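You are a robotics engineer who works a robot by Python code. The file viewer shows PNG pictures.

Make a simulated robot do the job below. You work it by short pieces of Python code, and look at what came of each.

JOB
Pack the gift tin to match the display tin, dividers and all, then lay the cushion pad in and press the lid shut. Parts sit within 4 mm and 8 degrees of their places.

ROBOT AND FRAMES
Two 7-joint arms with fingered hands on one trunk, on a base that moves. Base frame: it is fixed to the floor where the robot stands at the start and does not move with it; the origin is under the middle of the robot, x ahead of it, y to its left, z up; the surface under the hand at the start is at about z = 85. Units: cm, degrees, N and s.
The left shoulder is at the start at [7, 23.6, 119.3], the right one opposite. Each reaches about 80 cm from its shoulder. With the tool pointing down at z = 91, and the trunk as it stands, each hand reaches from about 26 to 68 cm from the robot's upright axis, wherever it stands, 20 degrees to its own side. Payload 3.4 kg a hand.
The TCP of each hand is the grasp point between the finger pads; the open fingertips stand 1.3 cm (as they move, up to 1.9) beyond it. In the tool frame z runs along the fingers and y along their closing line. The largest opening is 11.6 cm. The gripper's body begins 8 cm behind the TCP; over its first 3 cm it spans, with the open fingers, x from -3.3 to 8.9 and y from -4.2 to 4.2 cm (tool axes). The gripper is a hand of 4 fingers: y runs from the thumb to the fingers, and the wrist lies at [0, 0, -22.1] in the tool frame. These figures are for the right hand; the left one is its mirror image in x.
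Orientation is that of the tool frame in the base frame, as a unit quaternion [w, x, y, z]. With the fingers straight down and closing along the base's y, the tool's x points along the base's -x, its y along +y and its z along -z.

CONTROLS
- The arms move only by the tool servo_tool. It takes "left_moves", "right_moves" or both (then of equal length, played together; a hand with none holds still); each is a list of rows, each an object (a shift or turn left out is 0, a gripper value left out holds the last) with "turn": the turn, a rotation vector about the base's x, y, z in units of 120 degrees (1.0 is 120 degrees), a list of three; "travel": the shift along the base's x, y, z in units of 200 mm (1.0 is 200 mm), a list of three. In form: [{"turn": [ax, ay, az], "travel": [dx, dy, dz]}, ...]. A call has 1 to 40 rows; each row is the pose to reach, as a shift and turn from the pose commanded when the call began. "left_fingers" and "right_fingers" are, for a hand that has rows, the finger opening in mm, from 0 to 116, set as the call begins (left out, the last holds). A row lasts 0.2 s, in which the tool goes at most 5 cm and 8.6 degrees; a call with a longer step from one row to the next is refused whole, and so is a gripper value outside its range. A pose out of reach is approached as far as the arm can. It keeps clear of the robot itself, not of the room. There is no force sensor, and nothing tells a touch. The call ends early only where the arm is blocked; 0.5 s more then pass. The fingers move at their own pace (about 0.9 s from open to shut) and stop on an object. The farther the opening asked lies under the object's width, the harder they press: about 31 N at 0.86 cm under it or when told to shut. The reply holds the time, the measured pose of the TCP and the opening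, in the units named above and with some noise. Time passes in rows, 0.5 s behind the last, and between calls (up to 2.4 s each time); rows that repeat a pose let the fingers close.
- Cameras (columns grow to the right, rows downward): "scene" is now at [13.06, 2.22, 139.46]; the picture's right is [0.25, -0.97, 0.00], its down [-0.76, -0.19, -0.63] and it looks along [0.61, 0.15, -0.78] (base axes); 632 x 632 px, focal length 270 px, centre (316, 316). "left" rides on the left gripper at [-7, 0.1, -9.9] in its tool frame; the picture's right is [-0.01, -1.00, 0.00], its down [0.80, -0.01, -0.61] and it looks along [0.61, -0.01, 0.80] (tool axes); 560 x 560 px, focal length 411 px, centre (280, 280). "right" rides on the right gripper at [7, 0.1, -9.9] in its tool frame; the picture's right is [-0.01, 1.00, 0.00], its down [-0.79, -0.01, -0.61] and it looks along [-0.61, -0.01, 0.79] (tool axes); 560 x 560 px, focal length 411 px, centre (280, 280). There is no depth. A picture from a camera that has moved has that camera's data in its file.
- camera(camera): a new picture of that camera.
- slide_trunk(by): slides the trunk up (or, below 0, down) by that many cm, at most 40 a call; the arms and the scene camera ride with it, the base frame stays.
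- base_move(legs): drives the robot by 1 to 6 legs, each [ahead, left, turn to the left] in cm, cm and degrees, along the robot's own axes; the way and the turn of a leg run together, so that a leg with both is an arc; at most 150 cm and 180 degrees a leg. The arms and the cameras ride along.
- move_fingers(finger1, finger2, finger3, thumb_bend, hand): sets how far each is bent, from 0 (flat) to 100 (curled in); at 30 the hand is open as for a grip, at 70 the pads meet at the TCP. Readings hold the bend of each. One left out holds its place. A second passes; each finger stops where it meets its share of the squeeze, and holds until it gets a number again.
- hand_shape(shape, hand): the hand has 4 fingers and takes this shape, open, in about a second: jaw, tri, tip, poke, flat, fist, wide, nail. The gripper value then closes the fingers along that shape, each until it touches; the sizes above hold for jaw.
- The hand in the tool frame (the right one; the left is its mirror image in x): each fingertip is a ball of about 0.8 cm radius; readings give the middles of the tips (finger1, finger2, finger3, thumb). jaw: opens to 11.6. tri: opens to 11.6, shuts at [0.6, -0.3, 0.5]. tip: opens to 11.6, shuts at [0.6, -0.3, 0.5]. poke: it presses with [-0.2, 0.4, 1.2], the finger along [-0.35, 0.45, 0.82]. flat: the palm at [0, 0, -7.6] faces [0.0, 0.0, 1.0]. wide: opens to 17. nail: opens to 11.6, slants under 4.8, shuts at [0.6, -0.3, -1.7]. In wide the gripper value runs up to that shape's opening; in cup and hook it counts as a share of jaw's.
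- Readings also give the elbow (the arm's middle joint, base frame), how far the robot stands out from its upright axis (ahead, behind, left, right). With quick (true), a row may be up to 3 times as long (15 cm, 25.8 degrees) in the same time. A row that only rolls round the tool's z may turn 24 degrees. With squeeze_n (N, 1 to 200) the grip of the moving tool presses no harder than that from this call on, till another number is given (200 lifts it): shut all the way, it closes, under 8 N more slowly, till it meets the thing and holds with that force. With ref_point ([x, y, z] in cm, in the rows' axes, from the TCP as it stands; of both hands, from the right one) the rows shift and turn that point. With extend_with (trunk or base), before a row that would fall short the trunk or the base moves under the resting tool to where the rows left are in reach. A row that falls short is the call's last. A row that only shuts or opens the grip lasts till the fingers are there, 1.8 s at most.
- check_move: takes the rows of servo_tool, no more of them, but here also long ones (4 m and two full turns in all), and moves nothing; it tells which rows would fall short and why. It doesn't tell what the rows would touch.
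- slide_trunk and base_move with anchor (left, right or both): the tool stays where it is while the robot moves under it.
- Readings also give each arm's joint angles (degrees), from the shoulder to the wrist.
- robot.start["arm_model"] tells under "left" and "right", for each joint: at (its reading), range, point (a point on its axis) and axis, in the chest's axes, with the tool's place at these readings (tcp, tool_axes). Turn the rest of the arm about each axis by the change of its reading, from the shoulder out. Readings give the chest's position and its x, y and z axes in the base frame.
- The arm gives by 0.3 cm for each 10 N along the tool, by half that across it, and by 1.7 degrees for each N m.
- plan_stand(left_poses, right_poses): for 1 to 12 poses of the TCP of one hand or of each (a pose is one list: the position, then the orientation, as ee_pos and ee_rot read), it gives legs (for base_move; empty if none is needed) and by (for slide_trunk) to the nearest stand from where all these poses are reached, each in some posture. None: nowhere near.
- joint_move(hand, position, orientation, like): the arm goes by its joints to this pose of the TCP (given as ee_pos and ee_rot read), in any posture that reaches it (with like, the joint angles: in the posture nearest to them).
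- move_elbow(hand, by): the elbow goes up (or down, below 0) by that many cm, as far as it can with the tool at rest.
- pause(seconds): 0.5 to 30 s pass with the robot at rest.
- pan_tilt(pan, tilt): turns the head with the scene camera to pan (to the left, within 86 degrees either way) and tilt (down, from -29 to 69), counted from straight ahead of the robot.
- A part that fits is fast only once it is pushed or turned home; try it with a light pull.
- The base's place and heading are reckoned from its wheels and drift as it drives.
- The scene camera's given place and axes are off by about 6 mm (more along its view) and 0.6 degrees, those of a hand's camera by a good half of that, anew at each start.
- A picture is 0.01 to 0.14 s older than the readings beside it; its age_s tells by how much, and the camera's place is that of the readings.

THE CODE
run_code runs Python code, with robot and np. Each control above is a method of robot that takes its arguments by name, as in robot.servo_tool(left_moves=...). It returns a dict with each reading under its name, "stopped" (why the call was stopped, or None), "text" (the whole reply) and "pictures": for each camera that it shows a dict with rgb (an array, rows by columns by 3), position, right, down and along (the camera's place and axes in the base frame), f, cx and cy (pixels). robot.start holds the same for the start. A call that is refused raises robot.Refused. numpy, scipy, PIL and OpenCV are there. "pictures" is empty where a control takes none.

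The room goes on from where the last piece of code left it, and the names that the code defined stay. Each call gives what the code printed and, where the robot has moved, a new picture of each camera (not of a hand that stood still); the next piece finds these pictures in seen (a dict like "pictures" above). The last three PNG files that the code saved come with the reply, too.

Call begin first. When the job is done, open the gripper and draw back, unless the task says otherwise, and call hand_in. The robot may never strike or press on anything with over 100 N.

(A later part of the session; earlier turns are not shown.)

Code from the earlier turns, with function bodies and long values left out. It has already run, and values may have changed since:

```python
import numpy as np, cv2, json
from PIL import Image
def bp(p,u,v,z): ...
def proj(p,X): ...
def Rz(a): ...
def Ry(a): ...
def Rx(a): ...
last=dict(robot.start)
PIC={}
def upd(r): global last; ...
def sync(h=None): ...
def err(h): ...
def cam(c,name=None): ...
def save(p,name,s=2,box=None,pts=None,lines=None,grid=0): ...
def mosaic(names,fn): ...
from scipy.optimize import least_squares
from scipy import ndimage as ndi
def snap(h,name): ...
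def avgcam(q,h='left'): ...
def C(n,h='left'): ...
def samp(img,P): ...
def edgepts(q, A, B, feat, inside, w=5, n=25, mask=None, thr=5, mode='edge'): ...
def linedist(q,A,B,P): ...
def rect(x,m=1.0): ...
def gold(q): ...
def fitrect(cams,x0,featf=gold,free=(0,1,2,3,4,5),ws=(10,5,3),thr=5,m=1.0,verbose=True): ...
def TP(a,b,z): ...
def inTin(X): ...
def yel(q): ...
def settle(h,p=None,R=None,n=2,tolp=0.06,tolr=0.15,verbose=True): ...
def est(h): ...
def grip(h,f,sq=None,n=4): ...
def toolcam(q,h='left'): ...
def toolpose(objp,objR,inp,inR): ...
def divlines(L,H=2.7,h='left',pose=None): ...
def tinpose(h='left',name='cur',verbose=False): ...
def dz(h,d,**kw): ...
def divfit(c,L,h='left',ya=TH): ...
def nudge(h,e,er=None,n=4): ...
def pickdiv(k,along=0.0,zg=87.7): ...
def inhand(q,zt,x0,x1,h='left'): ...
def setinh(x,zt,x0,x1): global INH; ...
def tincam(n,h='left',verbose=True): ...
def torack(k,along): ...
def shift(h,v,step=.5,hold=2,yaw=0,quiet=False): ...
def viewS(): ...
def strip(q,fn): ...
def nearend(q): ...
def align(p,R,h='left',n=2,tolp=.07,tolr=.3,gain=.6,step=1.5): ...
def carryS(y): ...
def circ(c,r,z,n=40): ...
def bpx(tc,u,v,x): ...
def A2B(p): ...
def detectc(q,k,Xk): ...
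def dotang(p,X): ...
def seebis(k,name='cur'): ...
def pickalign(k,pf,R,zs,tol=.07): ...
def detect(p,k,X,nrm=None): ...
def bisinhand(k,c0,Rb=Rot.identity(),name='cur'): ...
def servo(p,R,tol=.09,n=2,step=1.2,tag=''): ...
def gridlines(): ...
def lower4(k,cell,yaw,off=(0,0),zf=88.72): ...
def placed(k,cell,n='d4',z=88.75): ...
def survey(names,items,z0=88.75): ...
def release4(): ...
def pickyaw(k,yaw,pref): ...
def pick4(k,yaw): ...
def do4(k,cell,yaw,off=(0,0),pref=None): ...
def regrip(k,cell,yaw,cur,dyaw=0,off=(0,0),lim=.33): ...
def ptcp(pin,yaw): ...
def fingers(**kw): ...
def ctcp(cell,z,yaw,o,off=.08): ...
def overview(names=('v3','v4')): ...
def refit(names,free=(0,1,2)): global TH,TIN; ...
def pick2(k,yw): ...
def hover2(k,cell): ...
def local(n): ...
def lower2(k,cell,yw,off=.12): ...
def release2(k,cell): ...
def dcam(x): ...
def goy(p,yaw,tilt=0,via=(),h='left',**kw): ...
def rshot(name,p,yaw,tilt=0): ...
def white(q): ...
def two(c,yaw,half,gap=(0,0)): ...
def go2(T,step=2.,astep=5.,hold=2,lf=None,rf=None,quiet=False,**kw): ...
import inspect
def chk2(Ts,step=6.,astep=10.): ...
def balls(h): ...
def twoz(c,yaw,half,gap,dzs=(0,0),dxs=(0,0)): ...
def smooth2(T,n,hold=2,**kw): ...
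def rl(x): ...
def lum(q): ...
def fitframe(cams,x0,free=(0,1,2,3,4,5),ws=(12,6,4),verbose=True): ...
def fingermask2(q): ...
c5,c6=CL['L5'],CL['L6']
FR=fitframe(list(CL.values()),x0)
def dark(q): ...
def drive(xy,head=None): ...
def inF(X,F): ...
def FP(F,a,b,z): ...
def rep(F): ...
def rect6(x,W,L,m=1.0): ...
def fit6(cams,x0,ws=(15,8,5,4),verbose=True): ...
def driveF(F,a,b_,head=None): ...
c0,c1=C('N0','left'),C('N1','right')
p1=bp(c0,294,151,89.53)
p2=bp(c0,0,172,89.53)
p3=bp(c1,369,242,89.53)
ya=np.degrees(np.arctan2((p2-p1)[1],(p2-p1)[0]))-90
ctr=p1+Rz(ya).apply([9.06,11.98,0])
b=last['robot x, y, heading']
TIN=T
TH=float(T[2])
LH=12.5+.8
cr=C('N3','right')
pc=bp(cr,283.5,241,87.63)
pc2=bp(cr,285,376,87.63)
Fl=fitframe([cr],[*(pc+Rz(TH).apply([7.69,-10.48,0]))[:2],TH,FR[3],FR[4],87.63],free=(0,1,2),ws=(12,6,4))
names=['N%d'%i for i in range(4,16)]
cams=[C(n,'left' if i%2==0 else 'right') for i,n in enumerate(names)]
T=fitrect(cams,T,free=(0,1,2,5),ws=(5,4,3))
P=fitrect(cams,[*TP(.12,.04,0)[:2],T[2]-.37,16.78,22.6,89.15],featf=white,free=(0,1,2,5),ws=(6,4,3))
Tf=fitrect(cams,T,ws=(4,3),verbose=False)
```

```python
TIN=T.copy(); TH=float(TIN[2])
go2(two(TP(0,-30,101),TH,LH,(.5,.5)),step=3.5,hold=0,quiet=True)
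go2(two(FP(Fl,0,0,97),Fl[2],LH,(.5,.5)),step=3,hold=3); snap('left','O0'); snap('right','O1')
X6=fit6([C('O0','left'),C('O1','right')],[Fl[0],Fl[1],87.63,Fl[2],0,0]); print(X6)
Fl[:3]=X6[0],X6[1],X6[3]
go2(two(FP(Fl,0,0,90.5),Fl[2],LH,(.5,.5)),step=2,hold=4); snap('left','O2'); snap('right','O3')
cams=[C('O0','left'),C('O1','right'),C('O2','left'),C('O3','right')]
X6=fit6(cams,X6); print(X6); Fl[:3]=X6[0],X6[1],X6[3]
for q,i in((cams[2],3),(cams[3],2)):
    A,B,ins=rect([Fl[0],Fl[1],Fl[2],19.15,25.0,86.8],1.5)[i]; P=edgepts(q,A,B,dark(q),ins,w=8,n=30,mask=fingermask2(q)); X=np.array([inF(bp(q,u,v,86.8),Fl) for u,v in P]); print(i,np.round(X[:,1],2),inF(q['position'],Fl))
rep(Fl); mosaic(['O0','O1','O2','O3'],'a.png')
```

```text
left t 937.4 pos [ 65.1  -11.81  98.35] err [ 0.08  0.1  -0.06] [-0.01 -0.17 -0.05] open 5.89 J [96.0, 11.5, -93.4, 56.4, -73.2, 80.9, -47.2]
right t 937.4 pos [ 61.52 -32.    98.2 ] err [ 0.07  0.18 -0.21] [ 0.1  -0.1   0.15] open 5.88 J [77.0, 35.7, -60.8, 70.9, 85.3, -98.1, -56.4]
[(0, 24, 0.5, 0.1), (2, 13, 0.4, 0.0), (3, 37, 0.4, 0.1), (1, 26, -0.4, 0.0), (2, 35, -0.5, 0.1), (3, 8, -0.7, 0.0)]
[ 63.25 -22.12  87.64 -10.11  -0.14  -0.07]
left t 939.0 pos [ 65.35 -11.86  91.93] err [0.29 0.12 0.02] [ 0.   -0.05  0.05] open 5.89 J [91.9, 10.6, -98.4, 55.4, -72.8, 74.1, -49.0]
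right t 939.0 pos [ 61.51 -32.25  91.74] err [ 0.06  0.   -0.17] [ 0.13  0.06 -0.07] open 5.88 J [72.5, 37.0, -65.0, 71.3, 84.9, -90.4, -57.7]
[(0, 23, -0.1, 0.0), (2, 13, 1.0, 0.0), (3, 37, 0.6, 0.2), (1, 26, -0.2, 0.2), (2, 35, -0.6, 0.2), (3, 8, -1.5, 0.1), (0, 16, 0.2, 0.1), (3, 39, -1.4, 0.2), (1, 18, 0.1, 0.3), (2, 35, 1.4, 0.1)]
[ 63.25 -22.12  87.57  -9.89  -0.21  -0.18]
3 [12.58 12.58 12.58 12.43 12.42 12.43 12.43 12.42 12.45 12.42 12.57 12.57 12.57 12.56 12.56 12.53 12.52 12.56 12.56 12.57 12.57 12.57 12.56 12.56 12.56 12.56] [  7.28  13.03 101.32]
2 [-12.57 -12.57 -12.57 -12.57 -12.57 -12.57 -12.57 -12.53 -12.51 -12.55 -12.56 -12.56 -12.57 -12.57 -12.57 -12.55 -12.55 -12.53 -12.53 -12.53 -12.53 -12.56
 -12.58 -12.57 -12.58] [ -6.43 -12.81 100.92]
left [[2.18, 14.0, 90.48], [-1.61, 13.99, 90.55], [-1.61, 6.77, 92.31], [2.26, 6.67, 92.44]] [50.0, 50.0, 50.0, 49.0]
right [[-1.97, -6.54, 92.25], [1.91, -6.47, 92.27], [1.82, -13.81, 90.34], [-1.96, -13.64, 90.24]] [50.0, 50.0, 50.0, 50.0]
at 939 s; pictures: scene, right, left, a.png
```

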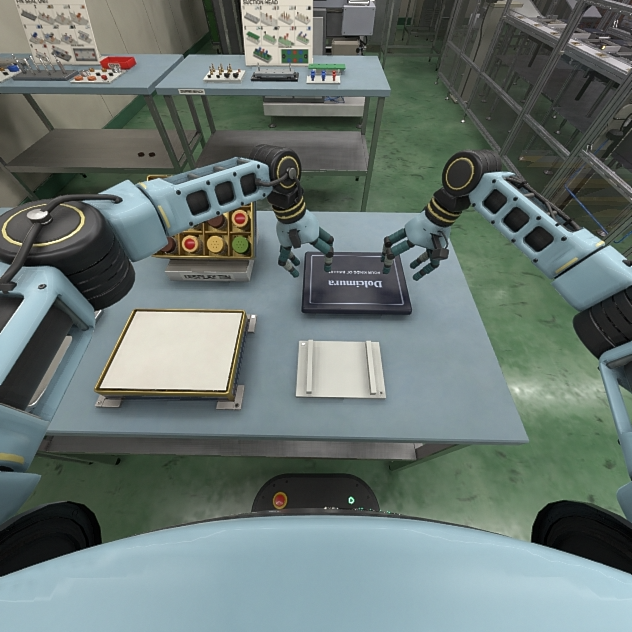

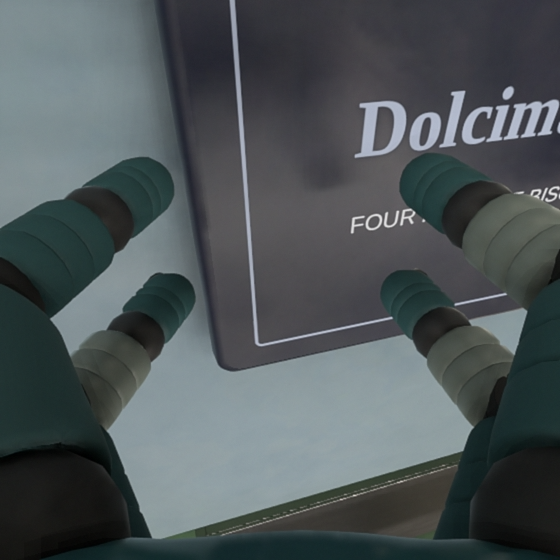

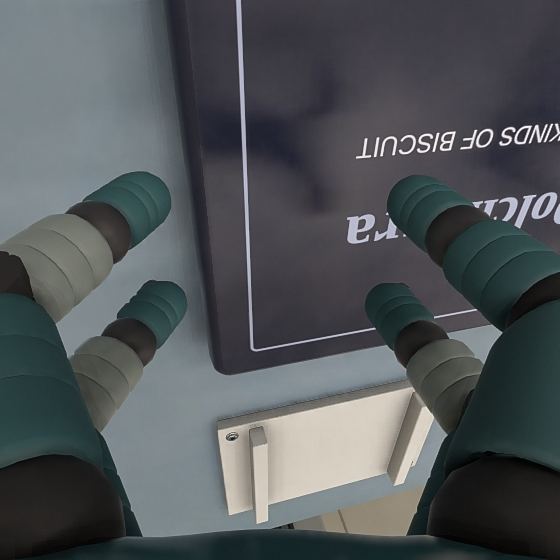

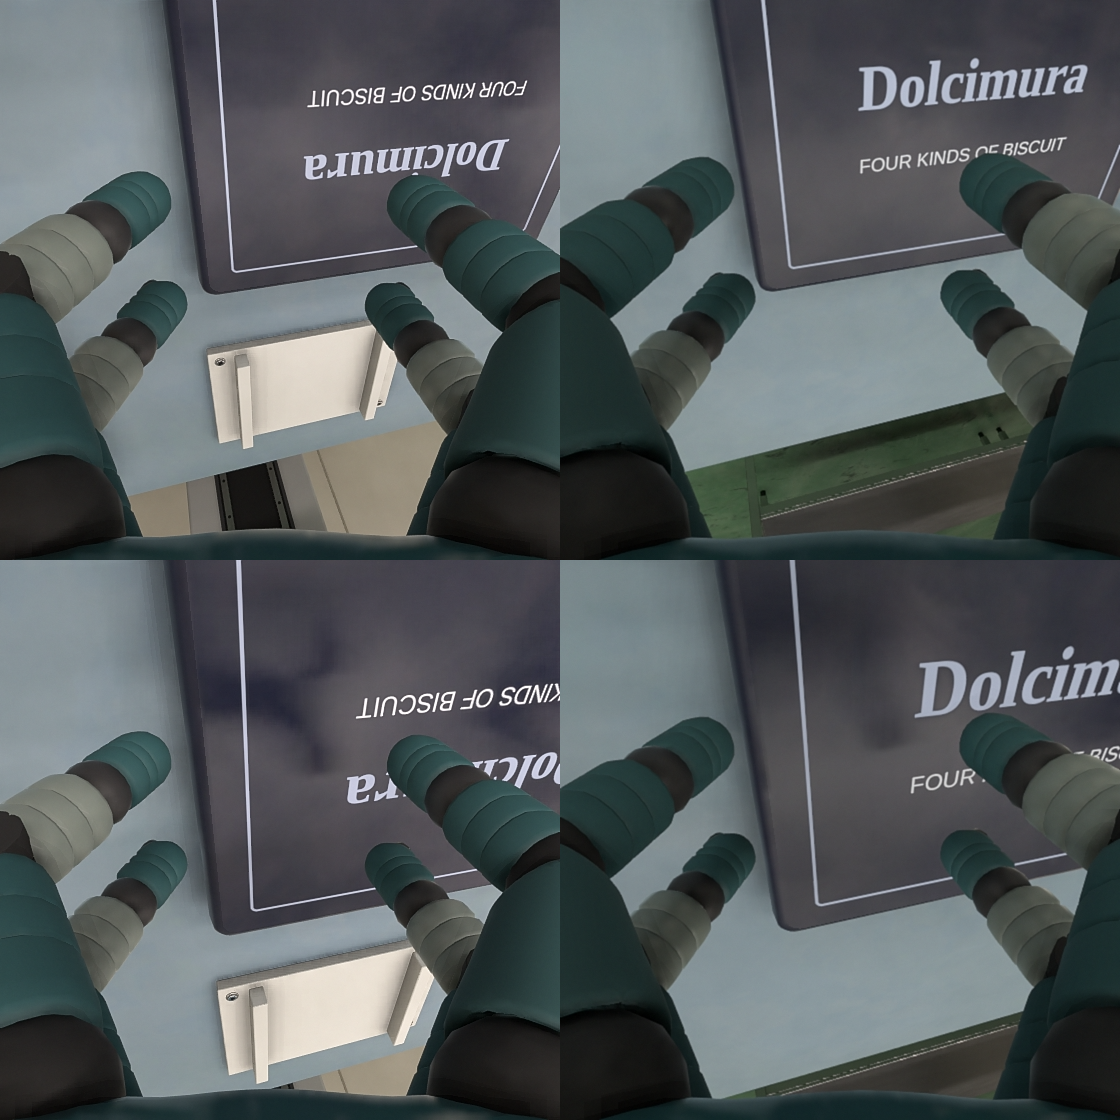

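```python
LEAN=18; LH=12.56+.8; Fl[2]=-10.0
go2(twoz(FP(Fl,0,0,88.5),Fl[2],LH,(.45,.5),dxs=(-.12,0)),step=1.2,hold=2,quiet=True)
go2(twoz(FP(Fl,0,0,86.65),Fl[2],LH,(.45,.5),dxs=(-.12,0),dzs=(0,.1)),step=.6,hold=4); rep(Fl)
snap('left','O4'); snap('right','O5')
go2(twoz(FP(Fl,0,0,86.65),Fl[2],LH,(.0,.1),dxs=(-.12,0),dzs=(0,.1)),step=.15,hold=3); rep(Fl)
snap('left','O6'); snap('right','O7'); mosaic(['O4','O5','O6','O7'],'a.png')
print(fit6([C('O6','left'),C('O7','right')],X6))
```

```text
left t 941.9 pos [ 65.1  -11.84  88.1 ] err [ 0.16  0.03 -0.14] [ 0.09 -0.08  0.02] open 5.89 J [87.3, 12.4, -98.4, 56.3, -73.4, 69.1, -50.9]
right t 941.9 pos [ 61.52 -32.32  88.26] err [ 0.08  0.07 -0.08] [ 0.01 -0.12 -0.24] open 5.88 J [67.9, 37.7, -64.3, 70.2, 85.1, -85.6, -60.9]
left [[1.9, 13.97, 86.5], [-1.89, 13.95, 86.58], [-1.88, 6.83, 88.7], [2.0, 6.75, 88.83]] [50.0, 50.0, 50.0, 49.0]
right [[-1.94, -6.69, 88.99], [1.94, -6.62, 89.03], [1.87, -13.85, 86.74], [-1.91, -13.68, 86.63]] [50.0, 50.0, 50.0, 50.0]
left t 943.2 pos [ 64.96 -12.2   87.99] err [ 0.1   0.12 -0.25] [ 0.09 -0.08  0.02] open 5.89 J [87.3, 11.6, -98.4, 55.8, -73.4, 69.1, -50.7]
right t 943.2 pos [ 61.73 -31.98  88.31] err [ 0.22  0.02 -0.03] [ 0.01 -0.12 -0.24] open 5.88 J [68.0, 37.1, -64.3, 70.1, 85.0, -85.6, -60.5]
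left [[1.87, 13.52, 86.39], [-1.92, 13.5, 86.46], [-1.9, 6.38, 88.59], [1.98, 6.3, 88.72]] [50.0, 50.0, 50.0, 49.0]
right [[-1.85, -6.31, 88.97], [2.03, -6.24, 89.01], [1.96, -13.46, 86.71], [-1.82, -13.3, 86.6]] [50.0, 50.0, 50.0, 50.0]
[(0, 14, -0.4, 1.0), (3, 27, -0.3, 0.3), (1, 15, 0.3, 0.2), (2, 23, 0.8, 0.7)]
[ 63.59 -22.17  87.56 -10.22   0.03   0.96]
at 943 s; pictures: scene, right, left, a.png
```

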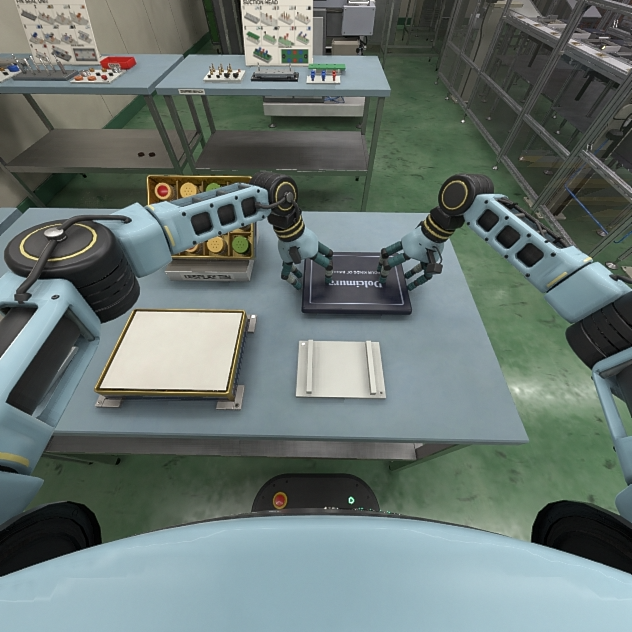

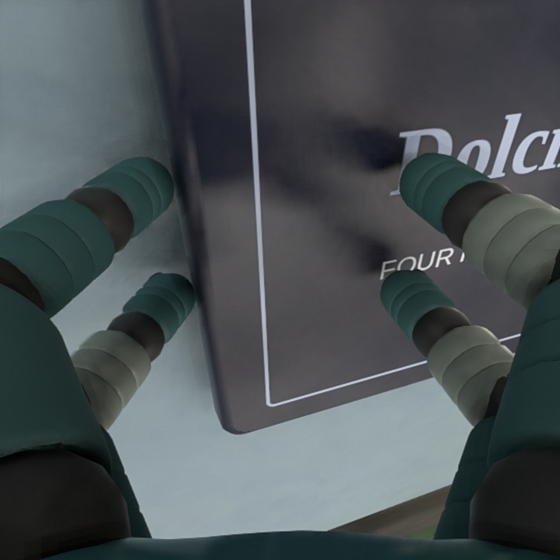

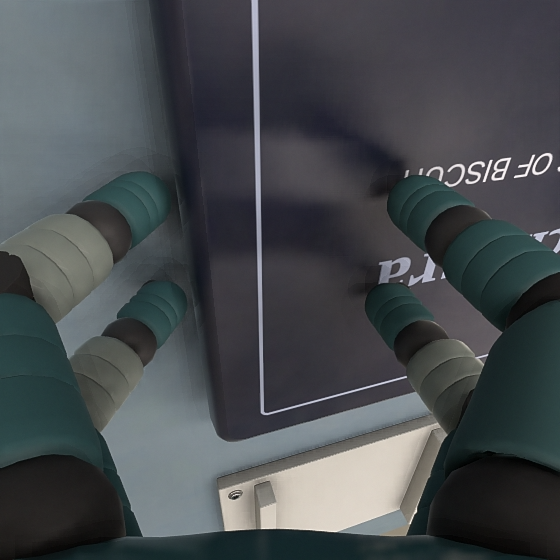

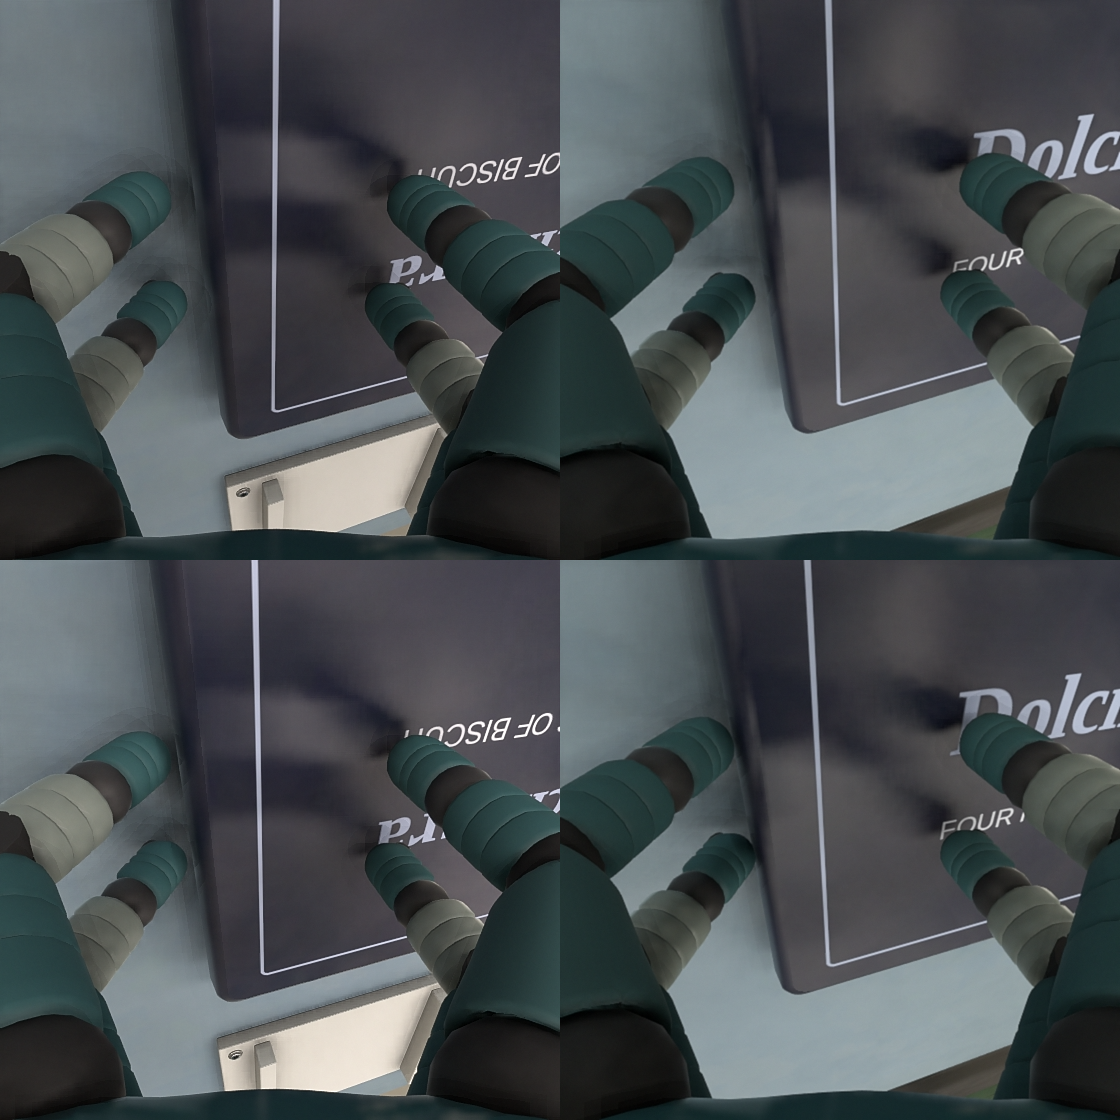

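```python
GL=(-.68,-.5); DZ=(.12,.03); DX=(-.1,-.05)
go2(twoz(FP(Fl,0,0,86.65),Fl[2],LH,(-.2,.0),dxs=DX,dzs=DZ),step=.1,hold=2,quiet=True)
go2(twoz(FP(Fl,0,0,86.65),Fl[2],LH,GL,dxs=DX,dzs=DZ),step=.12,hold=3); rep(Fl)
snap('left','O8'); snap('right','O9'); X0=fit6([C('O8','left'),C('O9','right')],[Fl[0],Fl[1],87.6,Fl[2],0,0],ws=(20,12,8,5,4)); print(X0)
go2(twoz(FP(Fl,0,0,87.4),Fl[2],LH,GL,dxs=DX,dzs=DZ),step=.2,hold=3); rep(Fl)
snap('left','O10'); snap('right','O11'); X1=fit6([C('O10','left'),C('O11','right')],X0+[0,0,.75,0,0,0],ws=(20,12,8,5,4)); print(X1)
upd(robot.pause(seconds=4))
snap('left','O12'); snap('right','O13'); X2=fit6([C('O12','left'),C('O13','right')],X1,ws=(20,12,8,5,4)); print(X2); rep(Fl)
def framepx(n,h,X):
    q=C(n,h); out=[]
    for i,(A,B,ins) in enumerate(rect6(X,FR[3],FR[4])):
        P=edgepts(q,A,B,lum(q),ins,w=6,n=40,mask=fingermask2(q),thr=25,mode='ridge')
        if len(P)>5: out.append(cv2.fitLine(P.astype(np.float32),cv2.DIST_HUBER,0,.01,.01).ravel())
    (a,b,x1,y1),(c,d,x2,y2)=out[0],out[-1]
    t=np.linalg.solve([[a,-c],[b,-d]],[x2-x1,y2-y1]); return np.round([x1+a*t[0],y1+b*t[0]],1)
for n,h,X in[('O8','left',X0),('O10','left',X1),('O12','left',X2),('O9','right',X0),('O11','right',X1),('O13','right',X2)]: print(n,framepx(n,h,X))
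mosaic(['O8','O9','O12','O13'],'a.png')
```

```text
left t 946.5 pos [ 64.89 -12.71  88.25] err [ 0.13  0.28 -0.11] [ 0.55 -0.21  0.15] open 6.14 J [87.5, 10.6, -98.5, 55.0, -73.6, 69.4, -50.2]
right t 946.5 pos [ 61.67 -31.62  88.46] err [ 0.1  -0.22  0.19] [-0.46 -0.31 -0.28] open 4.92 J [68.1, 36.6, -64.5, 70.1, 84.4, -85.7, -59.8]
left [[1.87, 13.42, 86.47], [-1.86, 13.41, 86.56], [-1.9, 6.0, 88.81], [1.98, 5.93, 88.95]] [47.0, 47.0, 50.0, 49.0]
right [[-1.85, -7.08, 88.87], [1.92, -7.07, 88.87], [1.99, -12.86, 86.84], [-1.84, -12.86, 86.81]] [58.0, 58.0, 52.0, 51.0]
[(0, 12, -0.5, 0.5), (3, 24, -1.0, 1.0), (1, 11, 0.8, 0.8), (2, 26, 0.9, 0.8)]
[ 63.67 -21.76  87.77 -10.38   0.44  -0.26]
left t 948.5 pos [ 65.03 -12.58  88.88] err [ 0.27  0.41 -0.23] [ 0.45 -0.09  0.14] open 5.86 J [88.0, 11.0, -98.1, 55.6, -73.4, 69.9, -49.9]
right t 948.5 pos [ 61.57 -31.62  88.98] err [ 0.   -0.22 -0.04] [-0.33 -0.09 -0.24] open 5.76 J [68.6, 36.9, -64.1, 70.8, 84.7, -86.5, -59.4]
left [[1.97, 13.1, 87.31], [-1.87, 13.1, 87.32], [-1.85, 6.03, 89.43], [2.03, 5.95, 89.57]] [50.0, 50.0, 50.0, 49.0]
right [[-1.92, -6.54, 89.5], [1.92, -6.47, 89.52], [1.83, -13.25, 87.31], [-1.91, -13.3, 87.33]] [54.0, 54.0, 48.0, 49.0]
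[(0, 13, -0.2, 0.9), (3, 22, -0.1, 0.2), (1, 16, 0.1, 0.4), (2, 12, 1.1, 1.2)]
[ 64.25 -22.29  88.38 -11.18  -0.27   4.76]
[(0, 15, -0.7, 1.4), (3, 14, -2.6, 1.4), (1, 15, 0.2, 0.2), (2, 14, 2.5, 0.8)]
[ 63.82 -22.24  88.14  -8.61   0.92   1.5 ]
left [[1.96, 13.07, 87.31], [-1.88, 13.07, 87.31], [-1.86, 6.0, 89.44], [2.02, 5.92, 89.58]] [50.0, 50.0, 50.0, 49.0]
right [[-1.92, -6.52, 89.5], [1.92, -6.46, 89.52], [1.83, -13.23, 87.31], [-1.91, -13.28, 87.33]] [54.0, 54.0, 49.0, 49.0]
O8 [242.9 416.9]
O10 [253.3 416.1]
O12 [252.  416.3]
O9 [271.6 410.5]
O11 [259.1 410.4]
O13 [259.5 409.9]
at 952 s; pictures: scene, right, left, a.png
```

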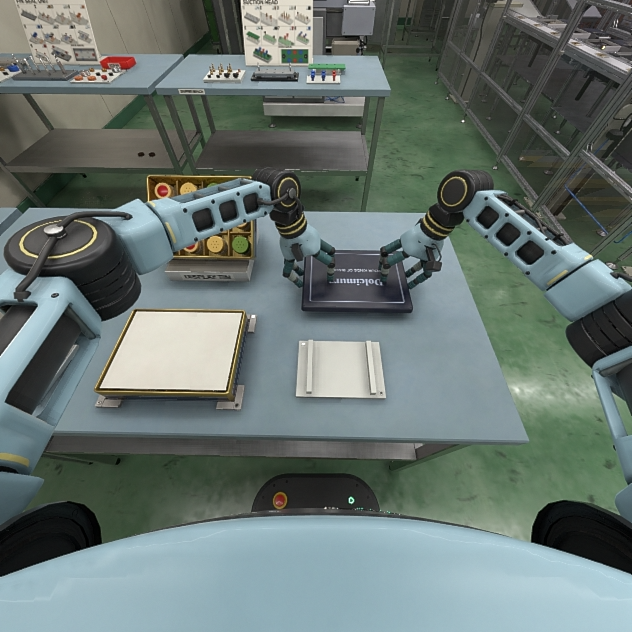

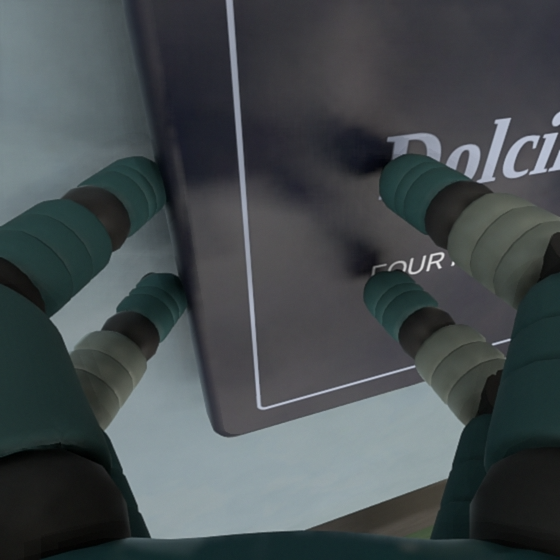

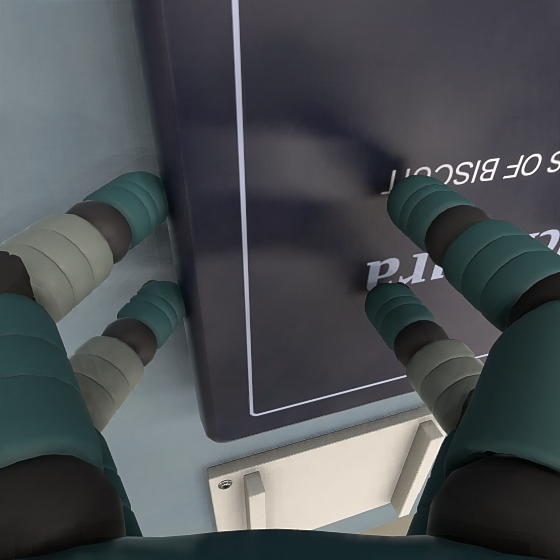

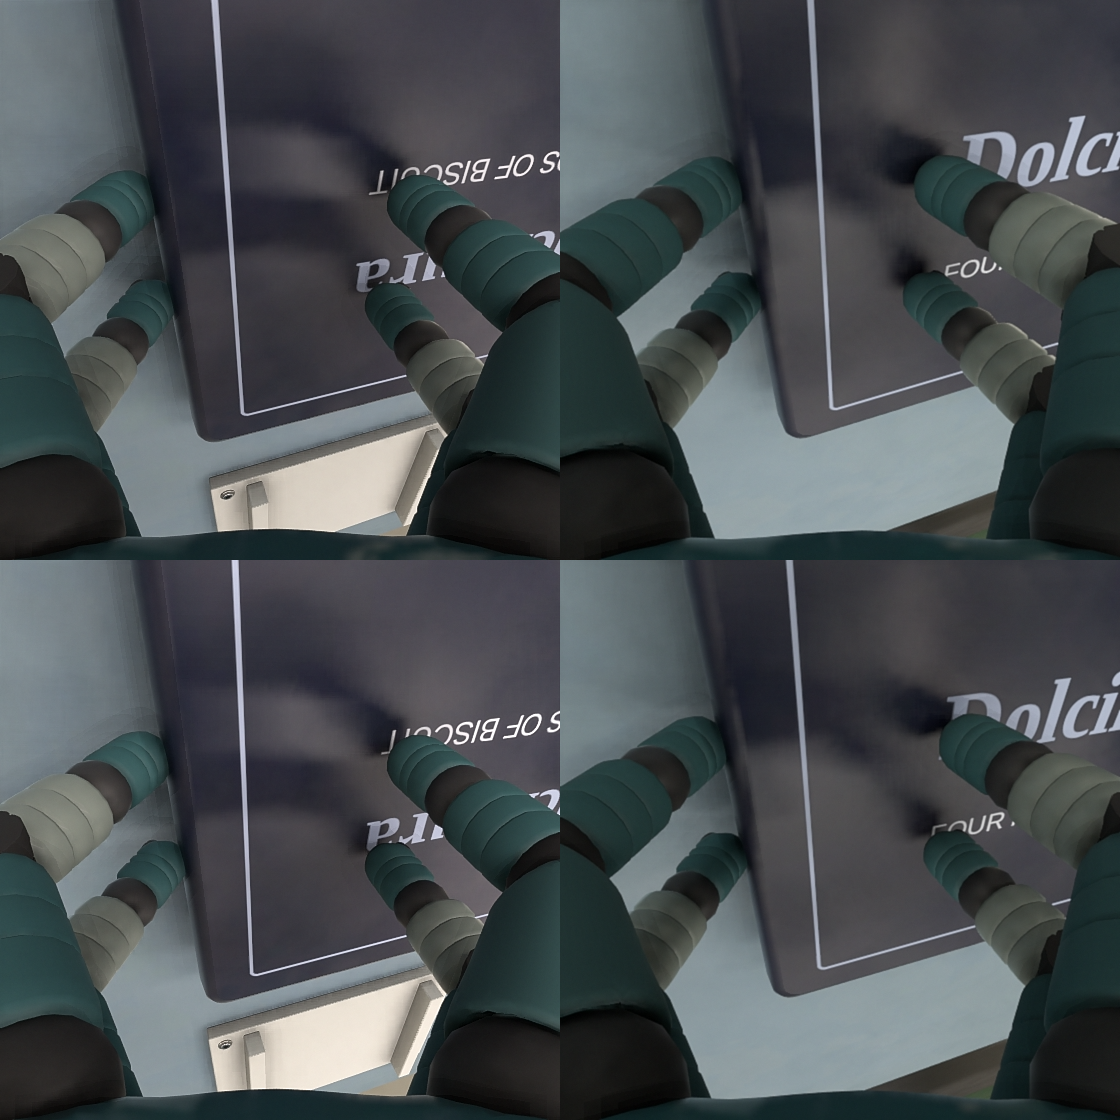

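```python
RES=25. # px per cm
ga,gb=np.meshgrid(np.arange(-8.6,8.6,1/RES),np.arange(-11.5,11.5,1/RES),indexing='ij')
def projN(q,X):
    d=X-np.array(q['position']); z=d@q['along']; return np.stack([q['cx']+q['f']*(d@q['right'])/z,q['cy']+q['f']*(d@q['down'])/z],-1)
def lidpts(x,a,b):
    R=(Rz(x[3])*Rx(x[4])*Ry(x[5])).as_matrix(); return np.array(x[:3])+a[...,None]*R[:,0]+b[...,None]*R[:,1]
def ortho(q,x,img):
    uv=projN(q,lidpts(x,ga,gb)); return cv2.remap(img.astype(np.float32),(uv[...,0]-.5).astype(np.float32),(uv[...,1]-.5).astype(np.float32),cv2.INTER_LINEAR,borderValue=0)
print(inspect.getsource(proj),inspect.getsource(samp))
def allmask(q):
    im=q['rgb'].astype(float); m=fingermask2(q)
    # finger corridors (fixed in the picture)
    P=np.zeros((560,560),np.uint8)
    cv2.fillPoly(P,[np.array([[0,200],[110,140],[185,150],[205,330],[130,440],[160,560],[0,560]]),np.array([[560,190],[440,135],[365,150],[345,290],[400,390],[420,450],[400,560],[560,560]])],1)
    return m|(P>0)
def inkmap(q):
    g=lum(q); bg=ndi.minimum_filter(ndi.gaussian_filter(g,1),25); bg=ndi.gaussian_filter(ndi.maximum_filter(bg,25),4)
    return np.clip((g-bg-15)/70,0,1)
x5=fit6([c5],[FR[0],FR[1],86.48,FR[2],0,0],ws=(6,4)); print(x5)
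F5=fitframe([c5],FR,free=(0,1,2,5),ws=(5,4)); x5=np.array([F5[0],F5[1],F5[5],F5[2],0,0]); print(x5)
TPL=ortho(c5,x5,inkmap(c5))
o1=ortho(C('O12','left'),[63.25,-22.2,88.35,-10,0,0],inkmap(PIC['O12'])*~allmask(PIC['O12'])); o2=ortho(C('O13','right'),[63.25,-22.2,88.35,-10,0,0],inkmap(PIC['O13'])*~allmask(PIC['O13']))
Image.fromarray(cv2.resize((np.dstack([TPL,o1,o2])*255).astype(np.uint8),None,fx=2,fy=2)).save('a.png')
```

```text
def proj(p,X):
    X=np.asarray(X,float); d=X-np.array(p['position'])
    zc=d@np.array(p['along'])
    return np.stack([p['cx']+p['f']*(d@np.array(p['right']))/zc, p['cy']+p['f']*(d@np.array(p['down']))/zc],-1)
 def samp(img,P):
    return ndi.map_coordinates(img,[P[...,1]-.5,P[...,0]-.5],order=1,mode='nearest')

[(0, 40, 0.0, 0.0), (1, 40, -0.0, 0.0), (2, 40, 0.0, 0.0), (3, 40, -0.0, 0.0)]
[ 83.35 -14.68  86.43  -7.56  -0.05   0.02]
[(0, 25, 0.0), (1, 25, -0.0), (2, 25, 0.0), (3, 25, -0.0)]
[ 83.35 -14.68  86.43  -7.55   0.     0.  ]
at 952 s; pictures: a.png
```

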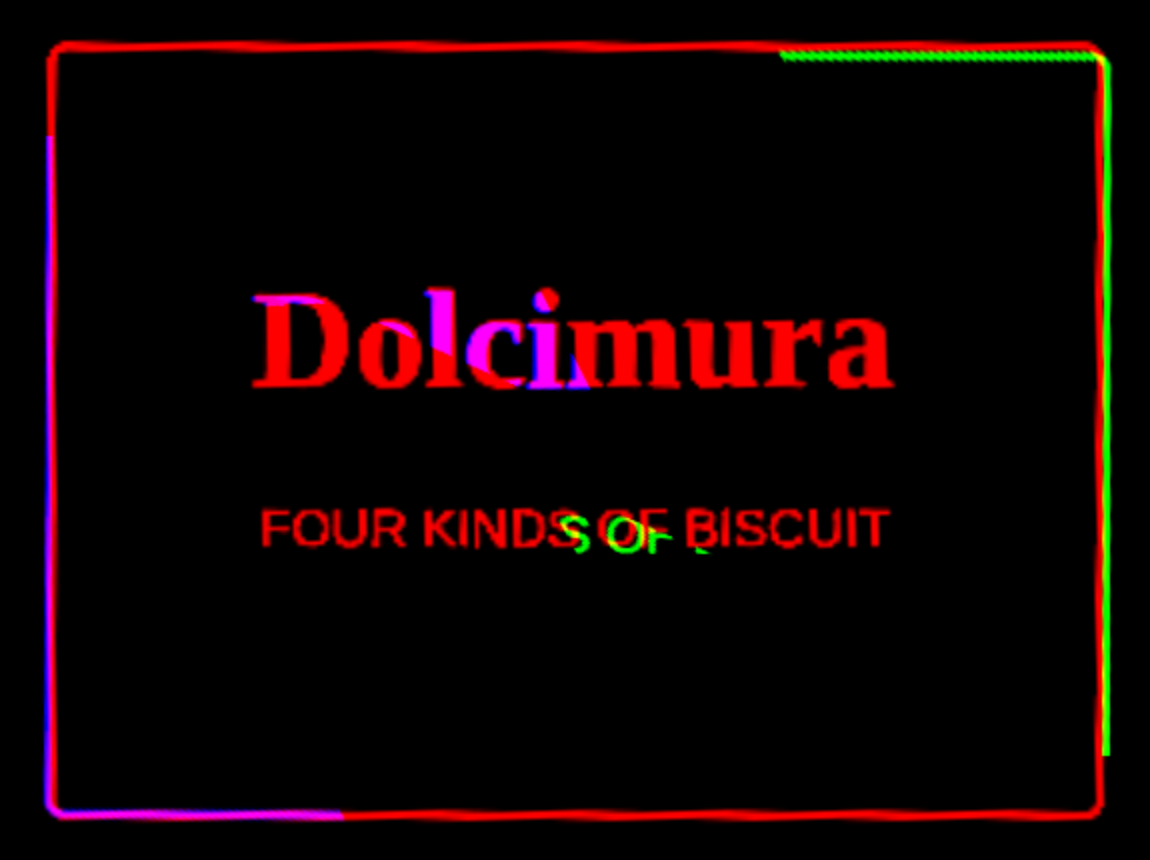

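```python
def allmask(q):
    im=q['rgb'].astype(float)
    teal=ndi.binary_opening((im[...,0]<0.75*im[...,2])&(im[...,1]>0.92*im[...,2])&(im.max(2)<170),iterations=2)
    link=ndi.binary_opening((im[...,1]>im[...,2]+2)&(im[...,1]>im[...,0]-8),iterations=3)
    m=teal|link; m[525:]=True
    m=ndi.binary_dilation(ndi.binary_closing(np.pad(m,20,mode='edge'),iterations=16)[20:-20,20:-20],iterations=5)
    return m
def fitprint(cams,x0,sig=(.3,.15,.07,.04),free=(0,1,2,3,4,5),verbose=True):
    x=np.array(x0,float); free=list(free)
    ink=[inkmap(q) for q in cams]; Ms=[allmask(q) for q in cams]
    for s in sig:
        Tb=ndi.gaussian_filter(TPL,s*RES); D=[]
        for q,I,M in zip(cams,ink,Ms):
            v=ortho(q,x,(~M).astype(float))>.99; o=ortho(q,x,I*~M)*v
            w=ndi.gaussian_filter(v.astype(float),s*RES); ob=ndi.gaussian_filter(o,s*RES)
            ok=(w>.98)&((Tb>.01)|(ob>.01))&(np.abs(ga)<8.45)&(np.abs(gb)<11.3); ok[1::2]=False; ok[:,1::2]=False
            X=lidpts(x,ga[ok],gb[ok]); d=X-q['position']; wt=np.clip(14/np.linalg.norm(d,axis=1),.5,1.2)
            D.append((q['position'],d,ob[ok],wt))
        def fun(y):
            xx=x.copy(); xx[free]=y; R=(Rz(xx[3])*Rx(xx[4])*Ry(xx[5])).as_matrix(); out=[]
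            for o,d,val,wt in D:
                t=((xx[:3]-o)@R[:,2])/(d@R[:,2]); P=o+d*t[:,None]-xx[:3]
                tv=ndi.map_coordinates(Tb,[(P@R[:,0]+8.6)*RES,(P@R[:,1]+11.5)*RES],order=1)
                out.append((tv-val)*wt)
            return np.concatenate(out)
        r=least_squares(fun,x[free],x_scale=np.array([1,1,1,5,5,5])[free],diff_step=None,loss='soft_l1',f_scale=.2); x[free]=r.x
    if verbose: print('  rms',round(float(np.sqrt(np.mean(r.fun**2))),3),len(r.fun),x)
    return x
def showfit(cams,x,fn):
    os=[ortho(q,x,inkmap(q)*~allmask(q)) for q in cams]
    Image.fromarray(cv2.resize((np.dstack([TPL,os[0],os[-1]])*255).astype(np.uint8),None,fx=2,fy=2)).save(fn)
for a,b_,z in[('O0','O1',87.6),('O2','O3',87.6),('O4','O5',87.6),('O6','O7',87.6),('O10','O11',88.35),('O12','O13',88.35)]:
    cs=[C(a,'left'),C(b_,'right')]; print(a)
    x=fitprint(cs,[63.25,-22.15,z,-10,0,0])
    for c_ in cs: fitprint([c_],x,sig=(.1,.05,.04))
showfit(cs,x,'a.png')
```

```text
O0
  rms 0.104 13519 [ 63.28 -22.13  87.65 -10.2   -0.06   0.22]
  rms 0.053 6608 [ 63.34 -22.15  87.68 -10.03   0.03  -0.03]
  rms 0.046 6515 [ 63.24 -22.09  87.63  -9.98   0.08   0.03]
O2
  rms 0.155 8153 [ 63.3  -22.12  87.55  -9.94  -0.04  -0.06]
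  rms 0.126 3968 [ 63.36 -22.07  87.62  -9.97  -0.07  -0.01]
  rms 0.087 4063 [ 63.24 -22.17  87.64  -9.88   0.07   0.01]
O4
  rms 0.118 4708 [ 63.32 -22.13  87.65 -10.07  -0.15  -0.09]
  rms 0.087 2244 [ 63.3  -22.14  87.61  -9.97  -0.11  -0.06]
  rms 0.086 2406 [ 63.27 -22.15  87.71  -9.98   0.     0.12]
O6
  rms 0.153 4972 [ 63.34 -22.14  87.54  -9.87  -0.14  -0.14]
  rms 0.099 2319 [ 63.31 -22.13  87.52  -9.93  -0.12  -0.04]
  rms 0.091 2549 [ 63.3  -22.19  87.63  -9.96   0.02   0.08]
O10
  rms 0.253 5248 [ 63.34 -22.21  88.25  -9.67   0.03  -0.13]
  rms 0.093 2433 [ 63.36 -22.14  88.3  -10.12  -0.    -0.08]
  rms 0.091 2535 [ 63.28 -22.31  88.35 -10.05   0.12   0.06]
O12
  rms 0.251 5352 [ 63.34 -22.17  88.24  -9.64  -0.05   0.05]
  rms 0.089 2489 [ 63.37 -22.1   88.3  -10.08  -0.02  -0.01]
  rms 0.094 2544 [ 63.29 -22.27  88.34 -10.07   0.11   0.16]
at 952 s; pictures: a.png
```

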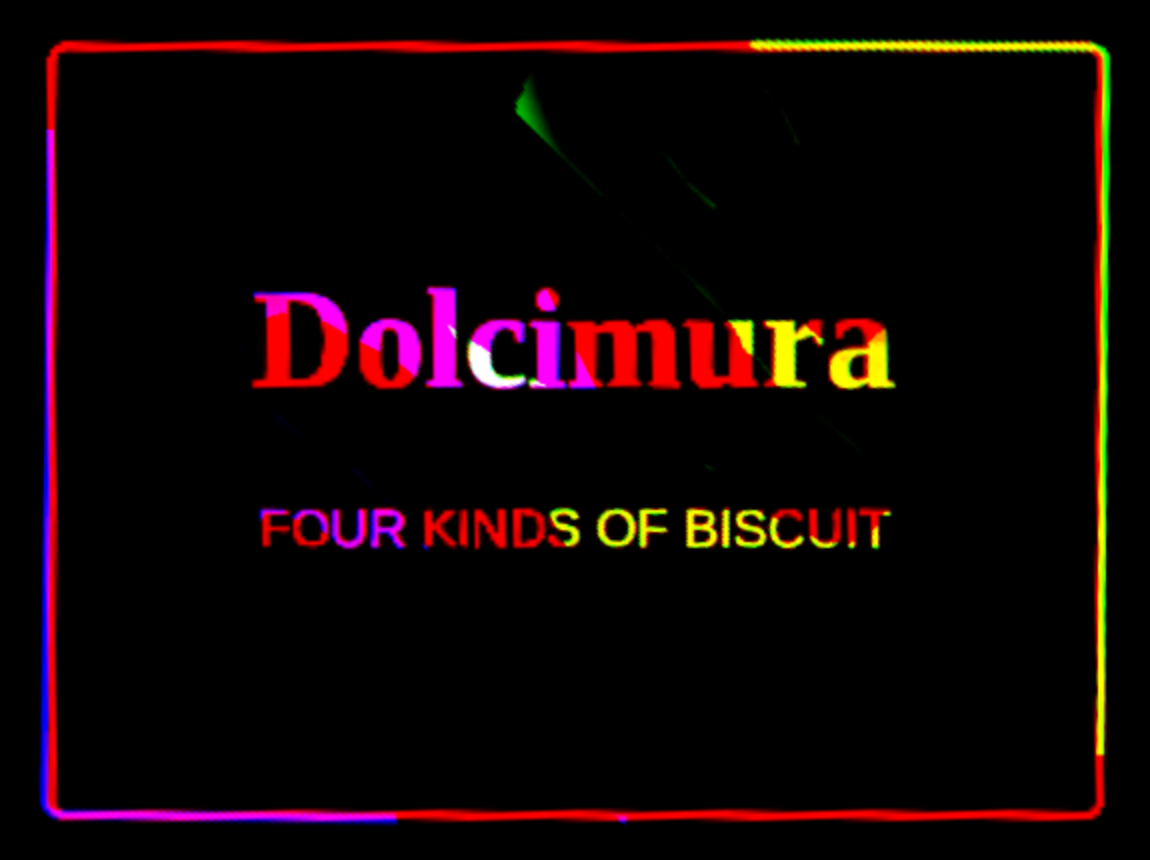

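```python
def lidpose(tag,x0,verbose=True):
    snap('left',tag+'l'); snap('right',tag+'r'); xs=[]
    for n,h in((tag+'l','left'),(tag+'r','right')): xs.append(fitprint([C(n,h)],x0,sig=(.4,.2,.1,.05,.04),verbose=False))
    x=np.mean(xs,0)
    if verbose:
        for y in xs+[x]: print('  lid in tin frame',inF(y[:3],TIN),'yaw %.2f roll %.2f pitch %.2f'%(y[3]-TIN[2],y[4],y[5]))
    return x
HOLD=lambda c,yaw,dzs=DZ,dxs=DX,G=None: twoz(c,yaw,LH,GL if G is None else G,dxs=dxs,dzs=dzs)
go2(HOLD(FP(Fl,0,0,92),Fl[2]),step=.7,hold=0,quiet=True)
smooth2(HOLD(TP(1.5,-31,92),TH),20,hold=0)
xa=lidpose('Q0',[*TP(1.5,-31,92.9),TH,0,0])
assert abs(xa[2]-92.9)<.4 and abs(xa[5])<2 and abs(xa[4])<2
smooth2(HOLD(TP(-.05,.05,92),TH),28,hold=3)
xb=lidpose('Q1',[*TP(0,0,92.9),TH,0,0]); rep(TIN)
qs=cam('scene'); save(qs,'b.png',6,box=(70,270,280,430))
```

```text
left t 959.2 pos [47.32 -4.47 93.54] err [ 0.16  0.21 -0.17] [ 0.32 -0.1  -0.02] open 5.93 J [98.3, 44.2, -101.0, 119.5, -82.1, 65.6, -18.1]
right t 959.2 pos [ 43.99 -23.18  93.61] err [ 0.02 -0.09 -0.01] [-0.23 -0.21 -0.3 ] open 5.83 J [61.5, 57.6, -61.1, 125.2, 87.4, -85.8, -25.4]
  lid in tin frame [  1.61 -31.02  92.92] yaw 0.13 roll -0.05 pitch 0.15
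  lid in tin frame [  1.52 -31.03  92.91] yaw 0.16 roll 0.05 pitch 0.30
  lid in tin frame [  1.57 -31.02  92.92] yaw 0.15 roll 0.00 pitch 0.22
left t 965.7 pos [51.31 26.67 93.51] err [ 0.31  0.5  -0.2 ] [ 0.19 -0.18  0.11] open 5.92 J [94.2, 92.2, -96.0, 112.1, -74.1, 82.6, -72.6]
right t 965.7 pos [47.79  7.72 93.52] err [-0.03 -0.04 -0.1 ] [-0.34 -0.2  -0.3 ] open 5.8 J [72.2, -4.7, -75.3, 86.3, 71.1, -86.5, -2.4]
  lid in tin frame [ 0.11  0.23 92.73] yaw -0.18 roll 0.05 pitch 0.20
  lid in tin frame [-0.07  0.1  92.83] yaw -0.15 roll 0.30 pitch 0.27
  lid in tin frame [ 0.02  0.17 92.78] yaw -0.16 roll 0.18 pitch 0.24
left [[1.91, 13.33, 91.81], [-1.93, 13.2, 91.75], [-1.86, 6.2, 94.04], [2.02, 6.12, 94.18]] [50.0, 50.0, 50.0, 49.0]
right [[-2.07, -6.25, 94.06], [1.77, -6.17, 94.08], [1.69, -13.03, 91.84], [-2.11, -12.96, 91.88]] [54.0, 54.0, 48.0, 49.0]
at 966 s; pictures: scene, right, left, b.png
```

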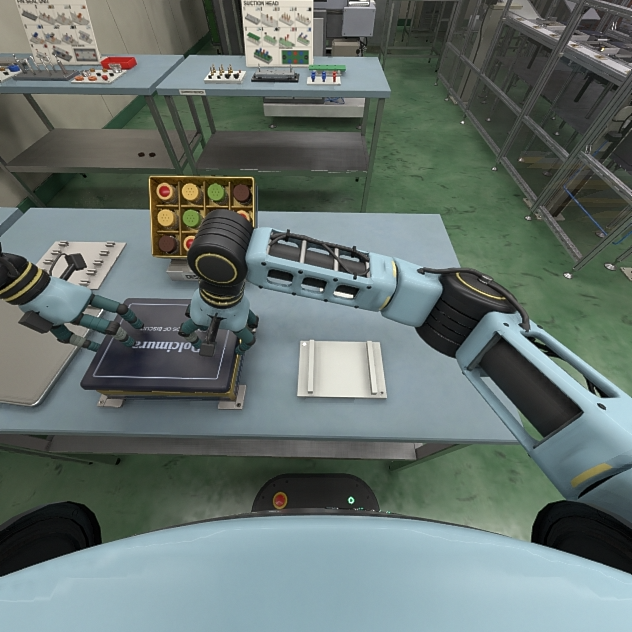

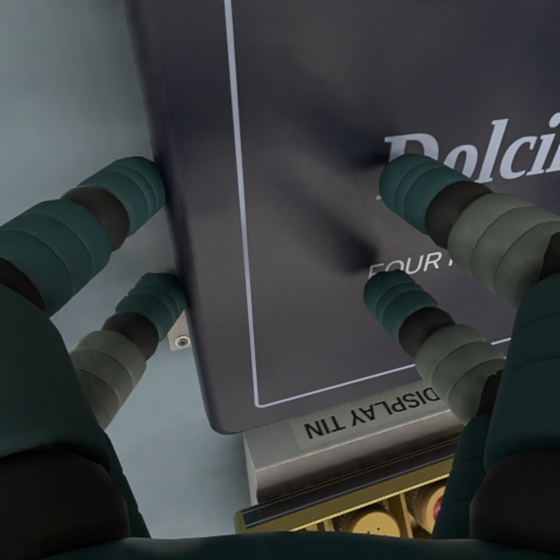

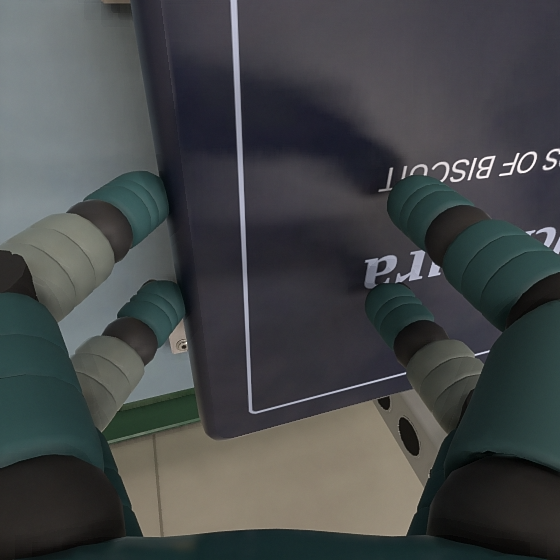

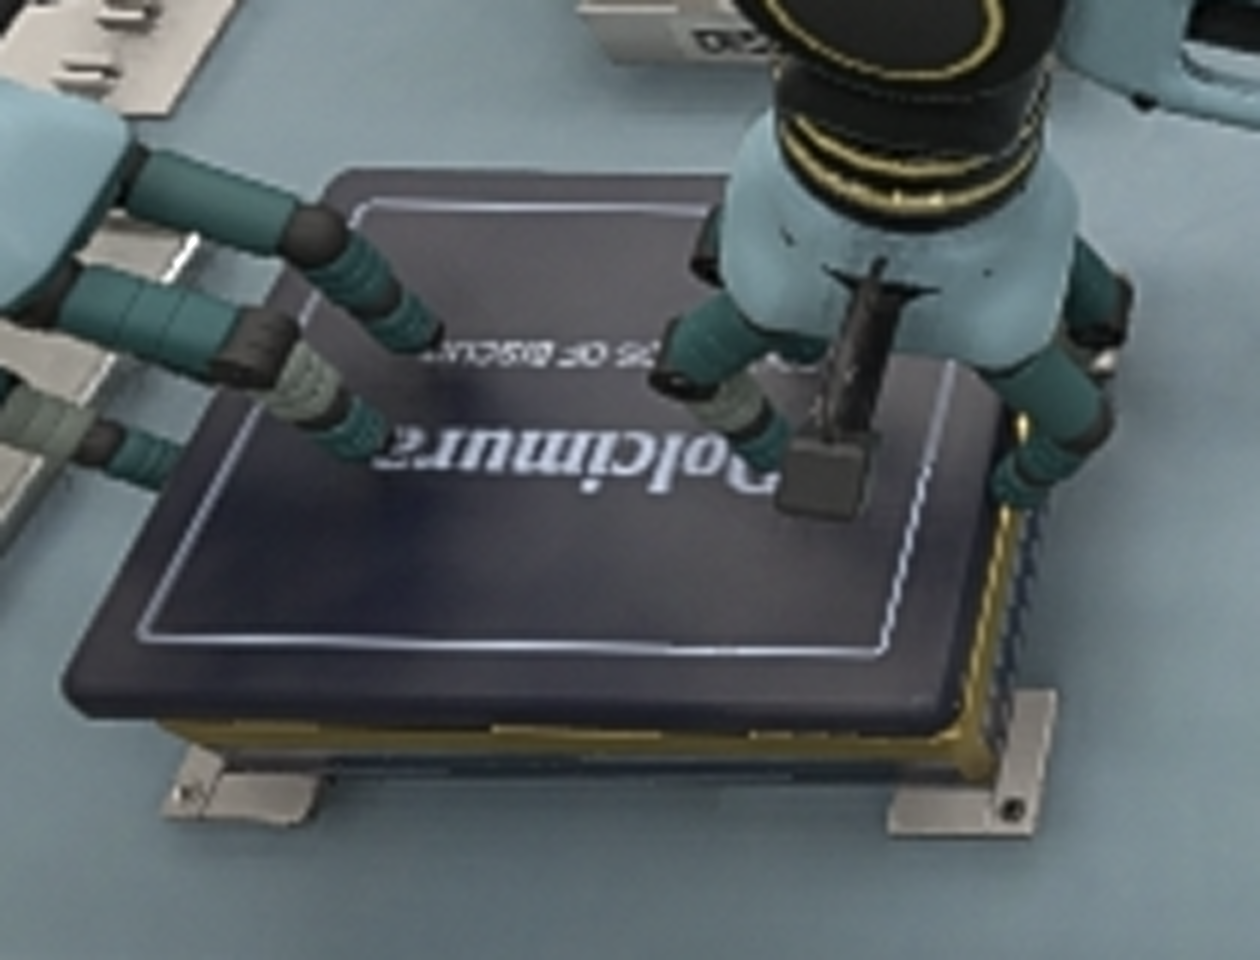

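```python
cc=np.array([-.05,.05,92.0]); cy=TH
def step_to(ztop,x,gain=1.0,step=.25,tag='Q'):
    global cc,cy
    e=inF(x[:3],TIN); cc=cc+np.array([-gain*e[0],-gain*e[1],ztop-x[2]]); cy=cy-gain*(x[3]-TIN[2])
    go2(HOLD(TP(*cc),cy),step=step,hold=3,quiet=True)
    print('cmd',cc,round(cy-TH,2),'err',err('left')[0],err('right')[0],last['left_bend'],last['right_bend'])
    return lidpose(tag,[*TP(0,0,ztop),TH,0,0])
xc=step_to(91.55,xb,.9,tag='Q2')
xd=step_to(91.25,xc,.7,step=.1,tag='Q3')
qs=cam('scene'); save(qs,'b.png',6,box=(70,270,280,430))
# bolt check of both hand cameras
for a,b_,h,uv in(('N8','Q3l','left',(192,341)),('N9','Q3r','right',(194,338))):
    Bp=bp(C(a,h),*uv,85.7); u=proj(C(b_,h),Bp); print(h,inF(Bp,TIN),u)
    save(C(b_,h),'c.png' if h=='left' else 'd.png',8,box=(140,320,240,400),pts=[Bp])
```

```text
cmd [-0.07 -0.1  90.77] 0.14 err [ 0.16  0.48 -0.27] [0.05 0.21 0.14] [49.0, 50.0, 50.0, 49.0] [54.0, 54.0, 48.0, 49.0]
  lid in tin frame [ 0.09  0.07 91.53] yaw 0.18 roll 0.03 pitch 0.47
  lid in tin frame [-0.01  0.16 91.72] yaw 0.20 roll 0.17 pitch 0.59
  lid in tin frame [ 0.04  0.11 91.63] yaw 0.19 roll 0.10 pitch 0.53
cmd [-0.1  -0.18 90.39] 0.01 err [ 0.17  0.63 -0.11] [ 0.07 -0.03  0.07] [50.0, 50.0, 50.0, 49.0] [54.0, 54.0, 48.0, 49.0]
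  lid in tin frame [-0.02  0.04 91.28] yaw -0.21 roll 0.28 pitch 0.27
  lid in tin frame [ 0.04 -0.11 91.33] yaw -0.15 roll 0.34 pitch 0.27
  lid in tin frame [ 0.01 -0.03 91.3 ] yaw -0.18 roll 0.31 pitch 0.27
left [-9.95 12.77 85.7 ] [185.53 363.15]
right [  9.91 -12.86  85.7 ] [188.33 359.79]
at 969 s; pictures: scene, right, left, b.png, c.png, d.png
```

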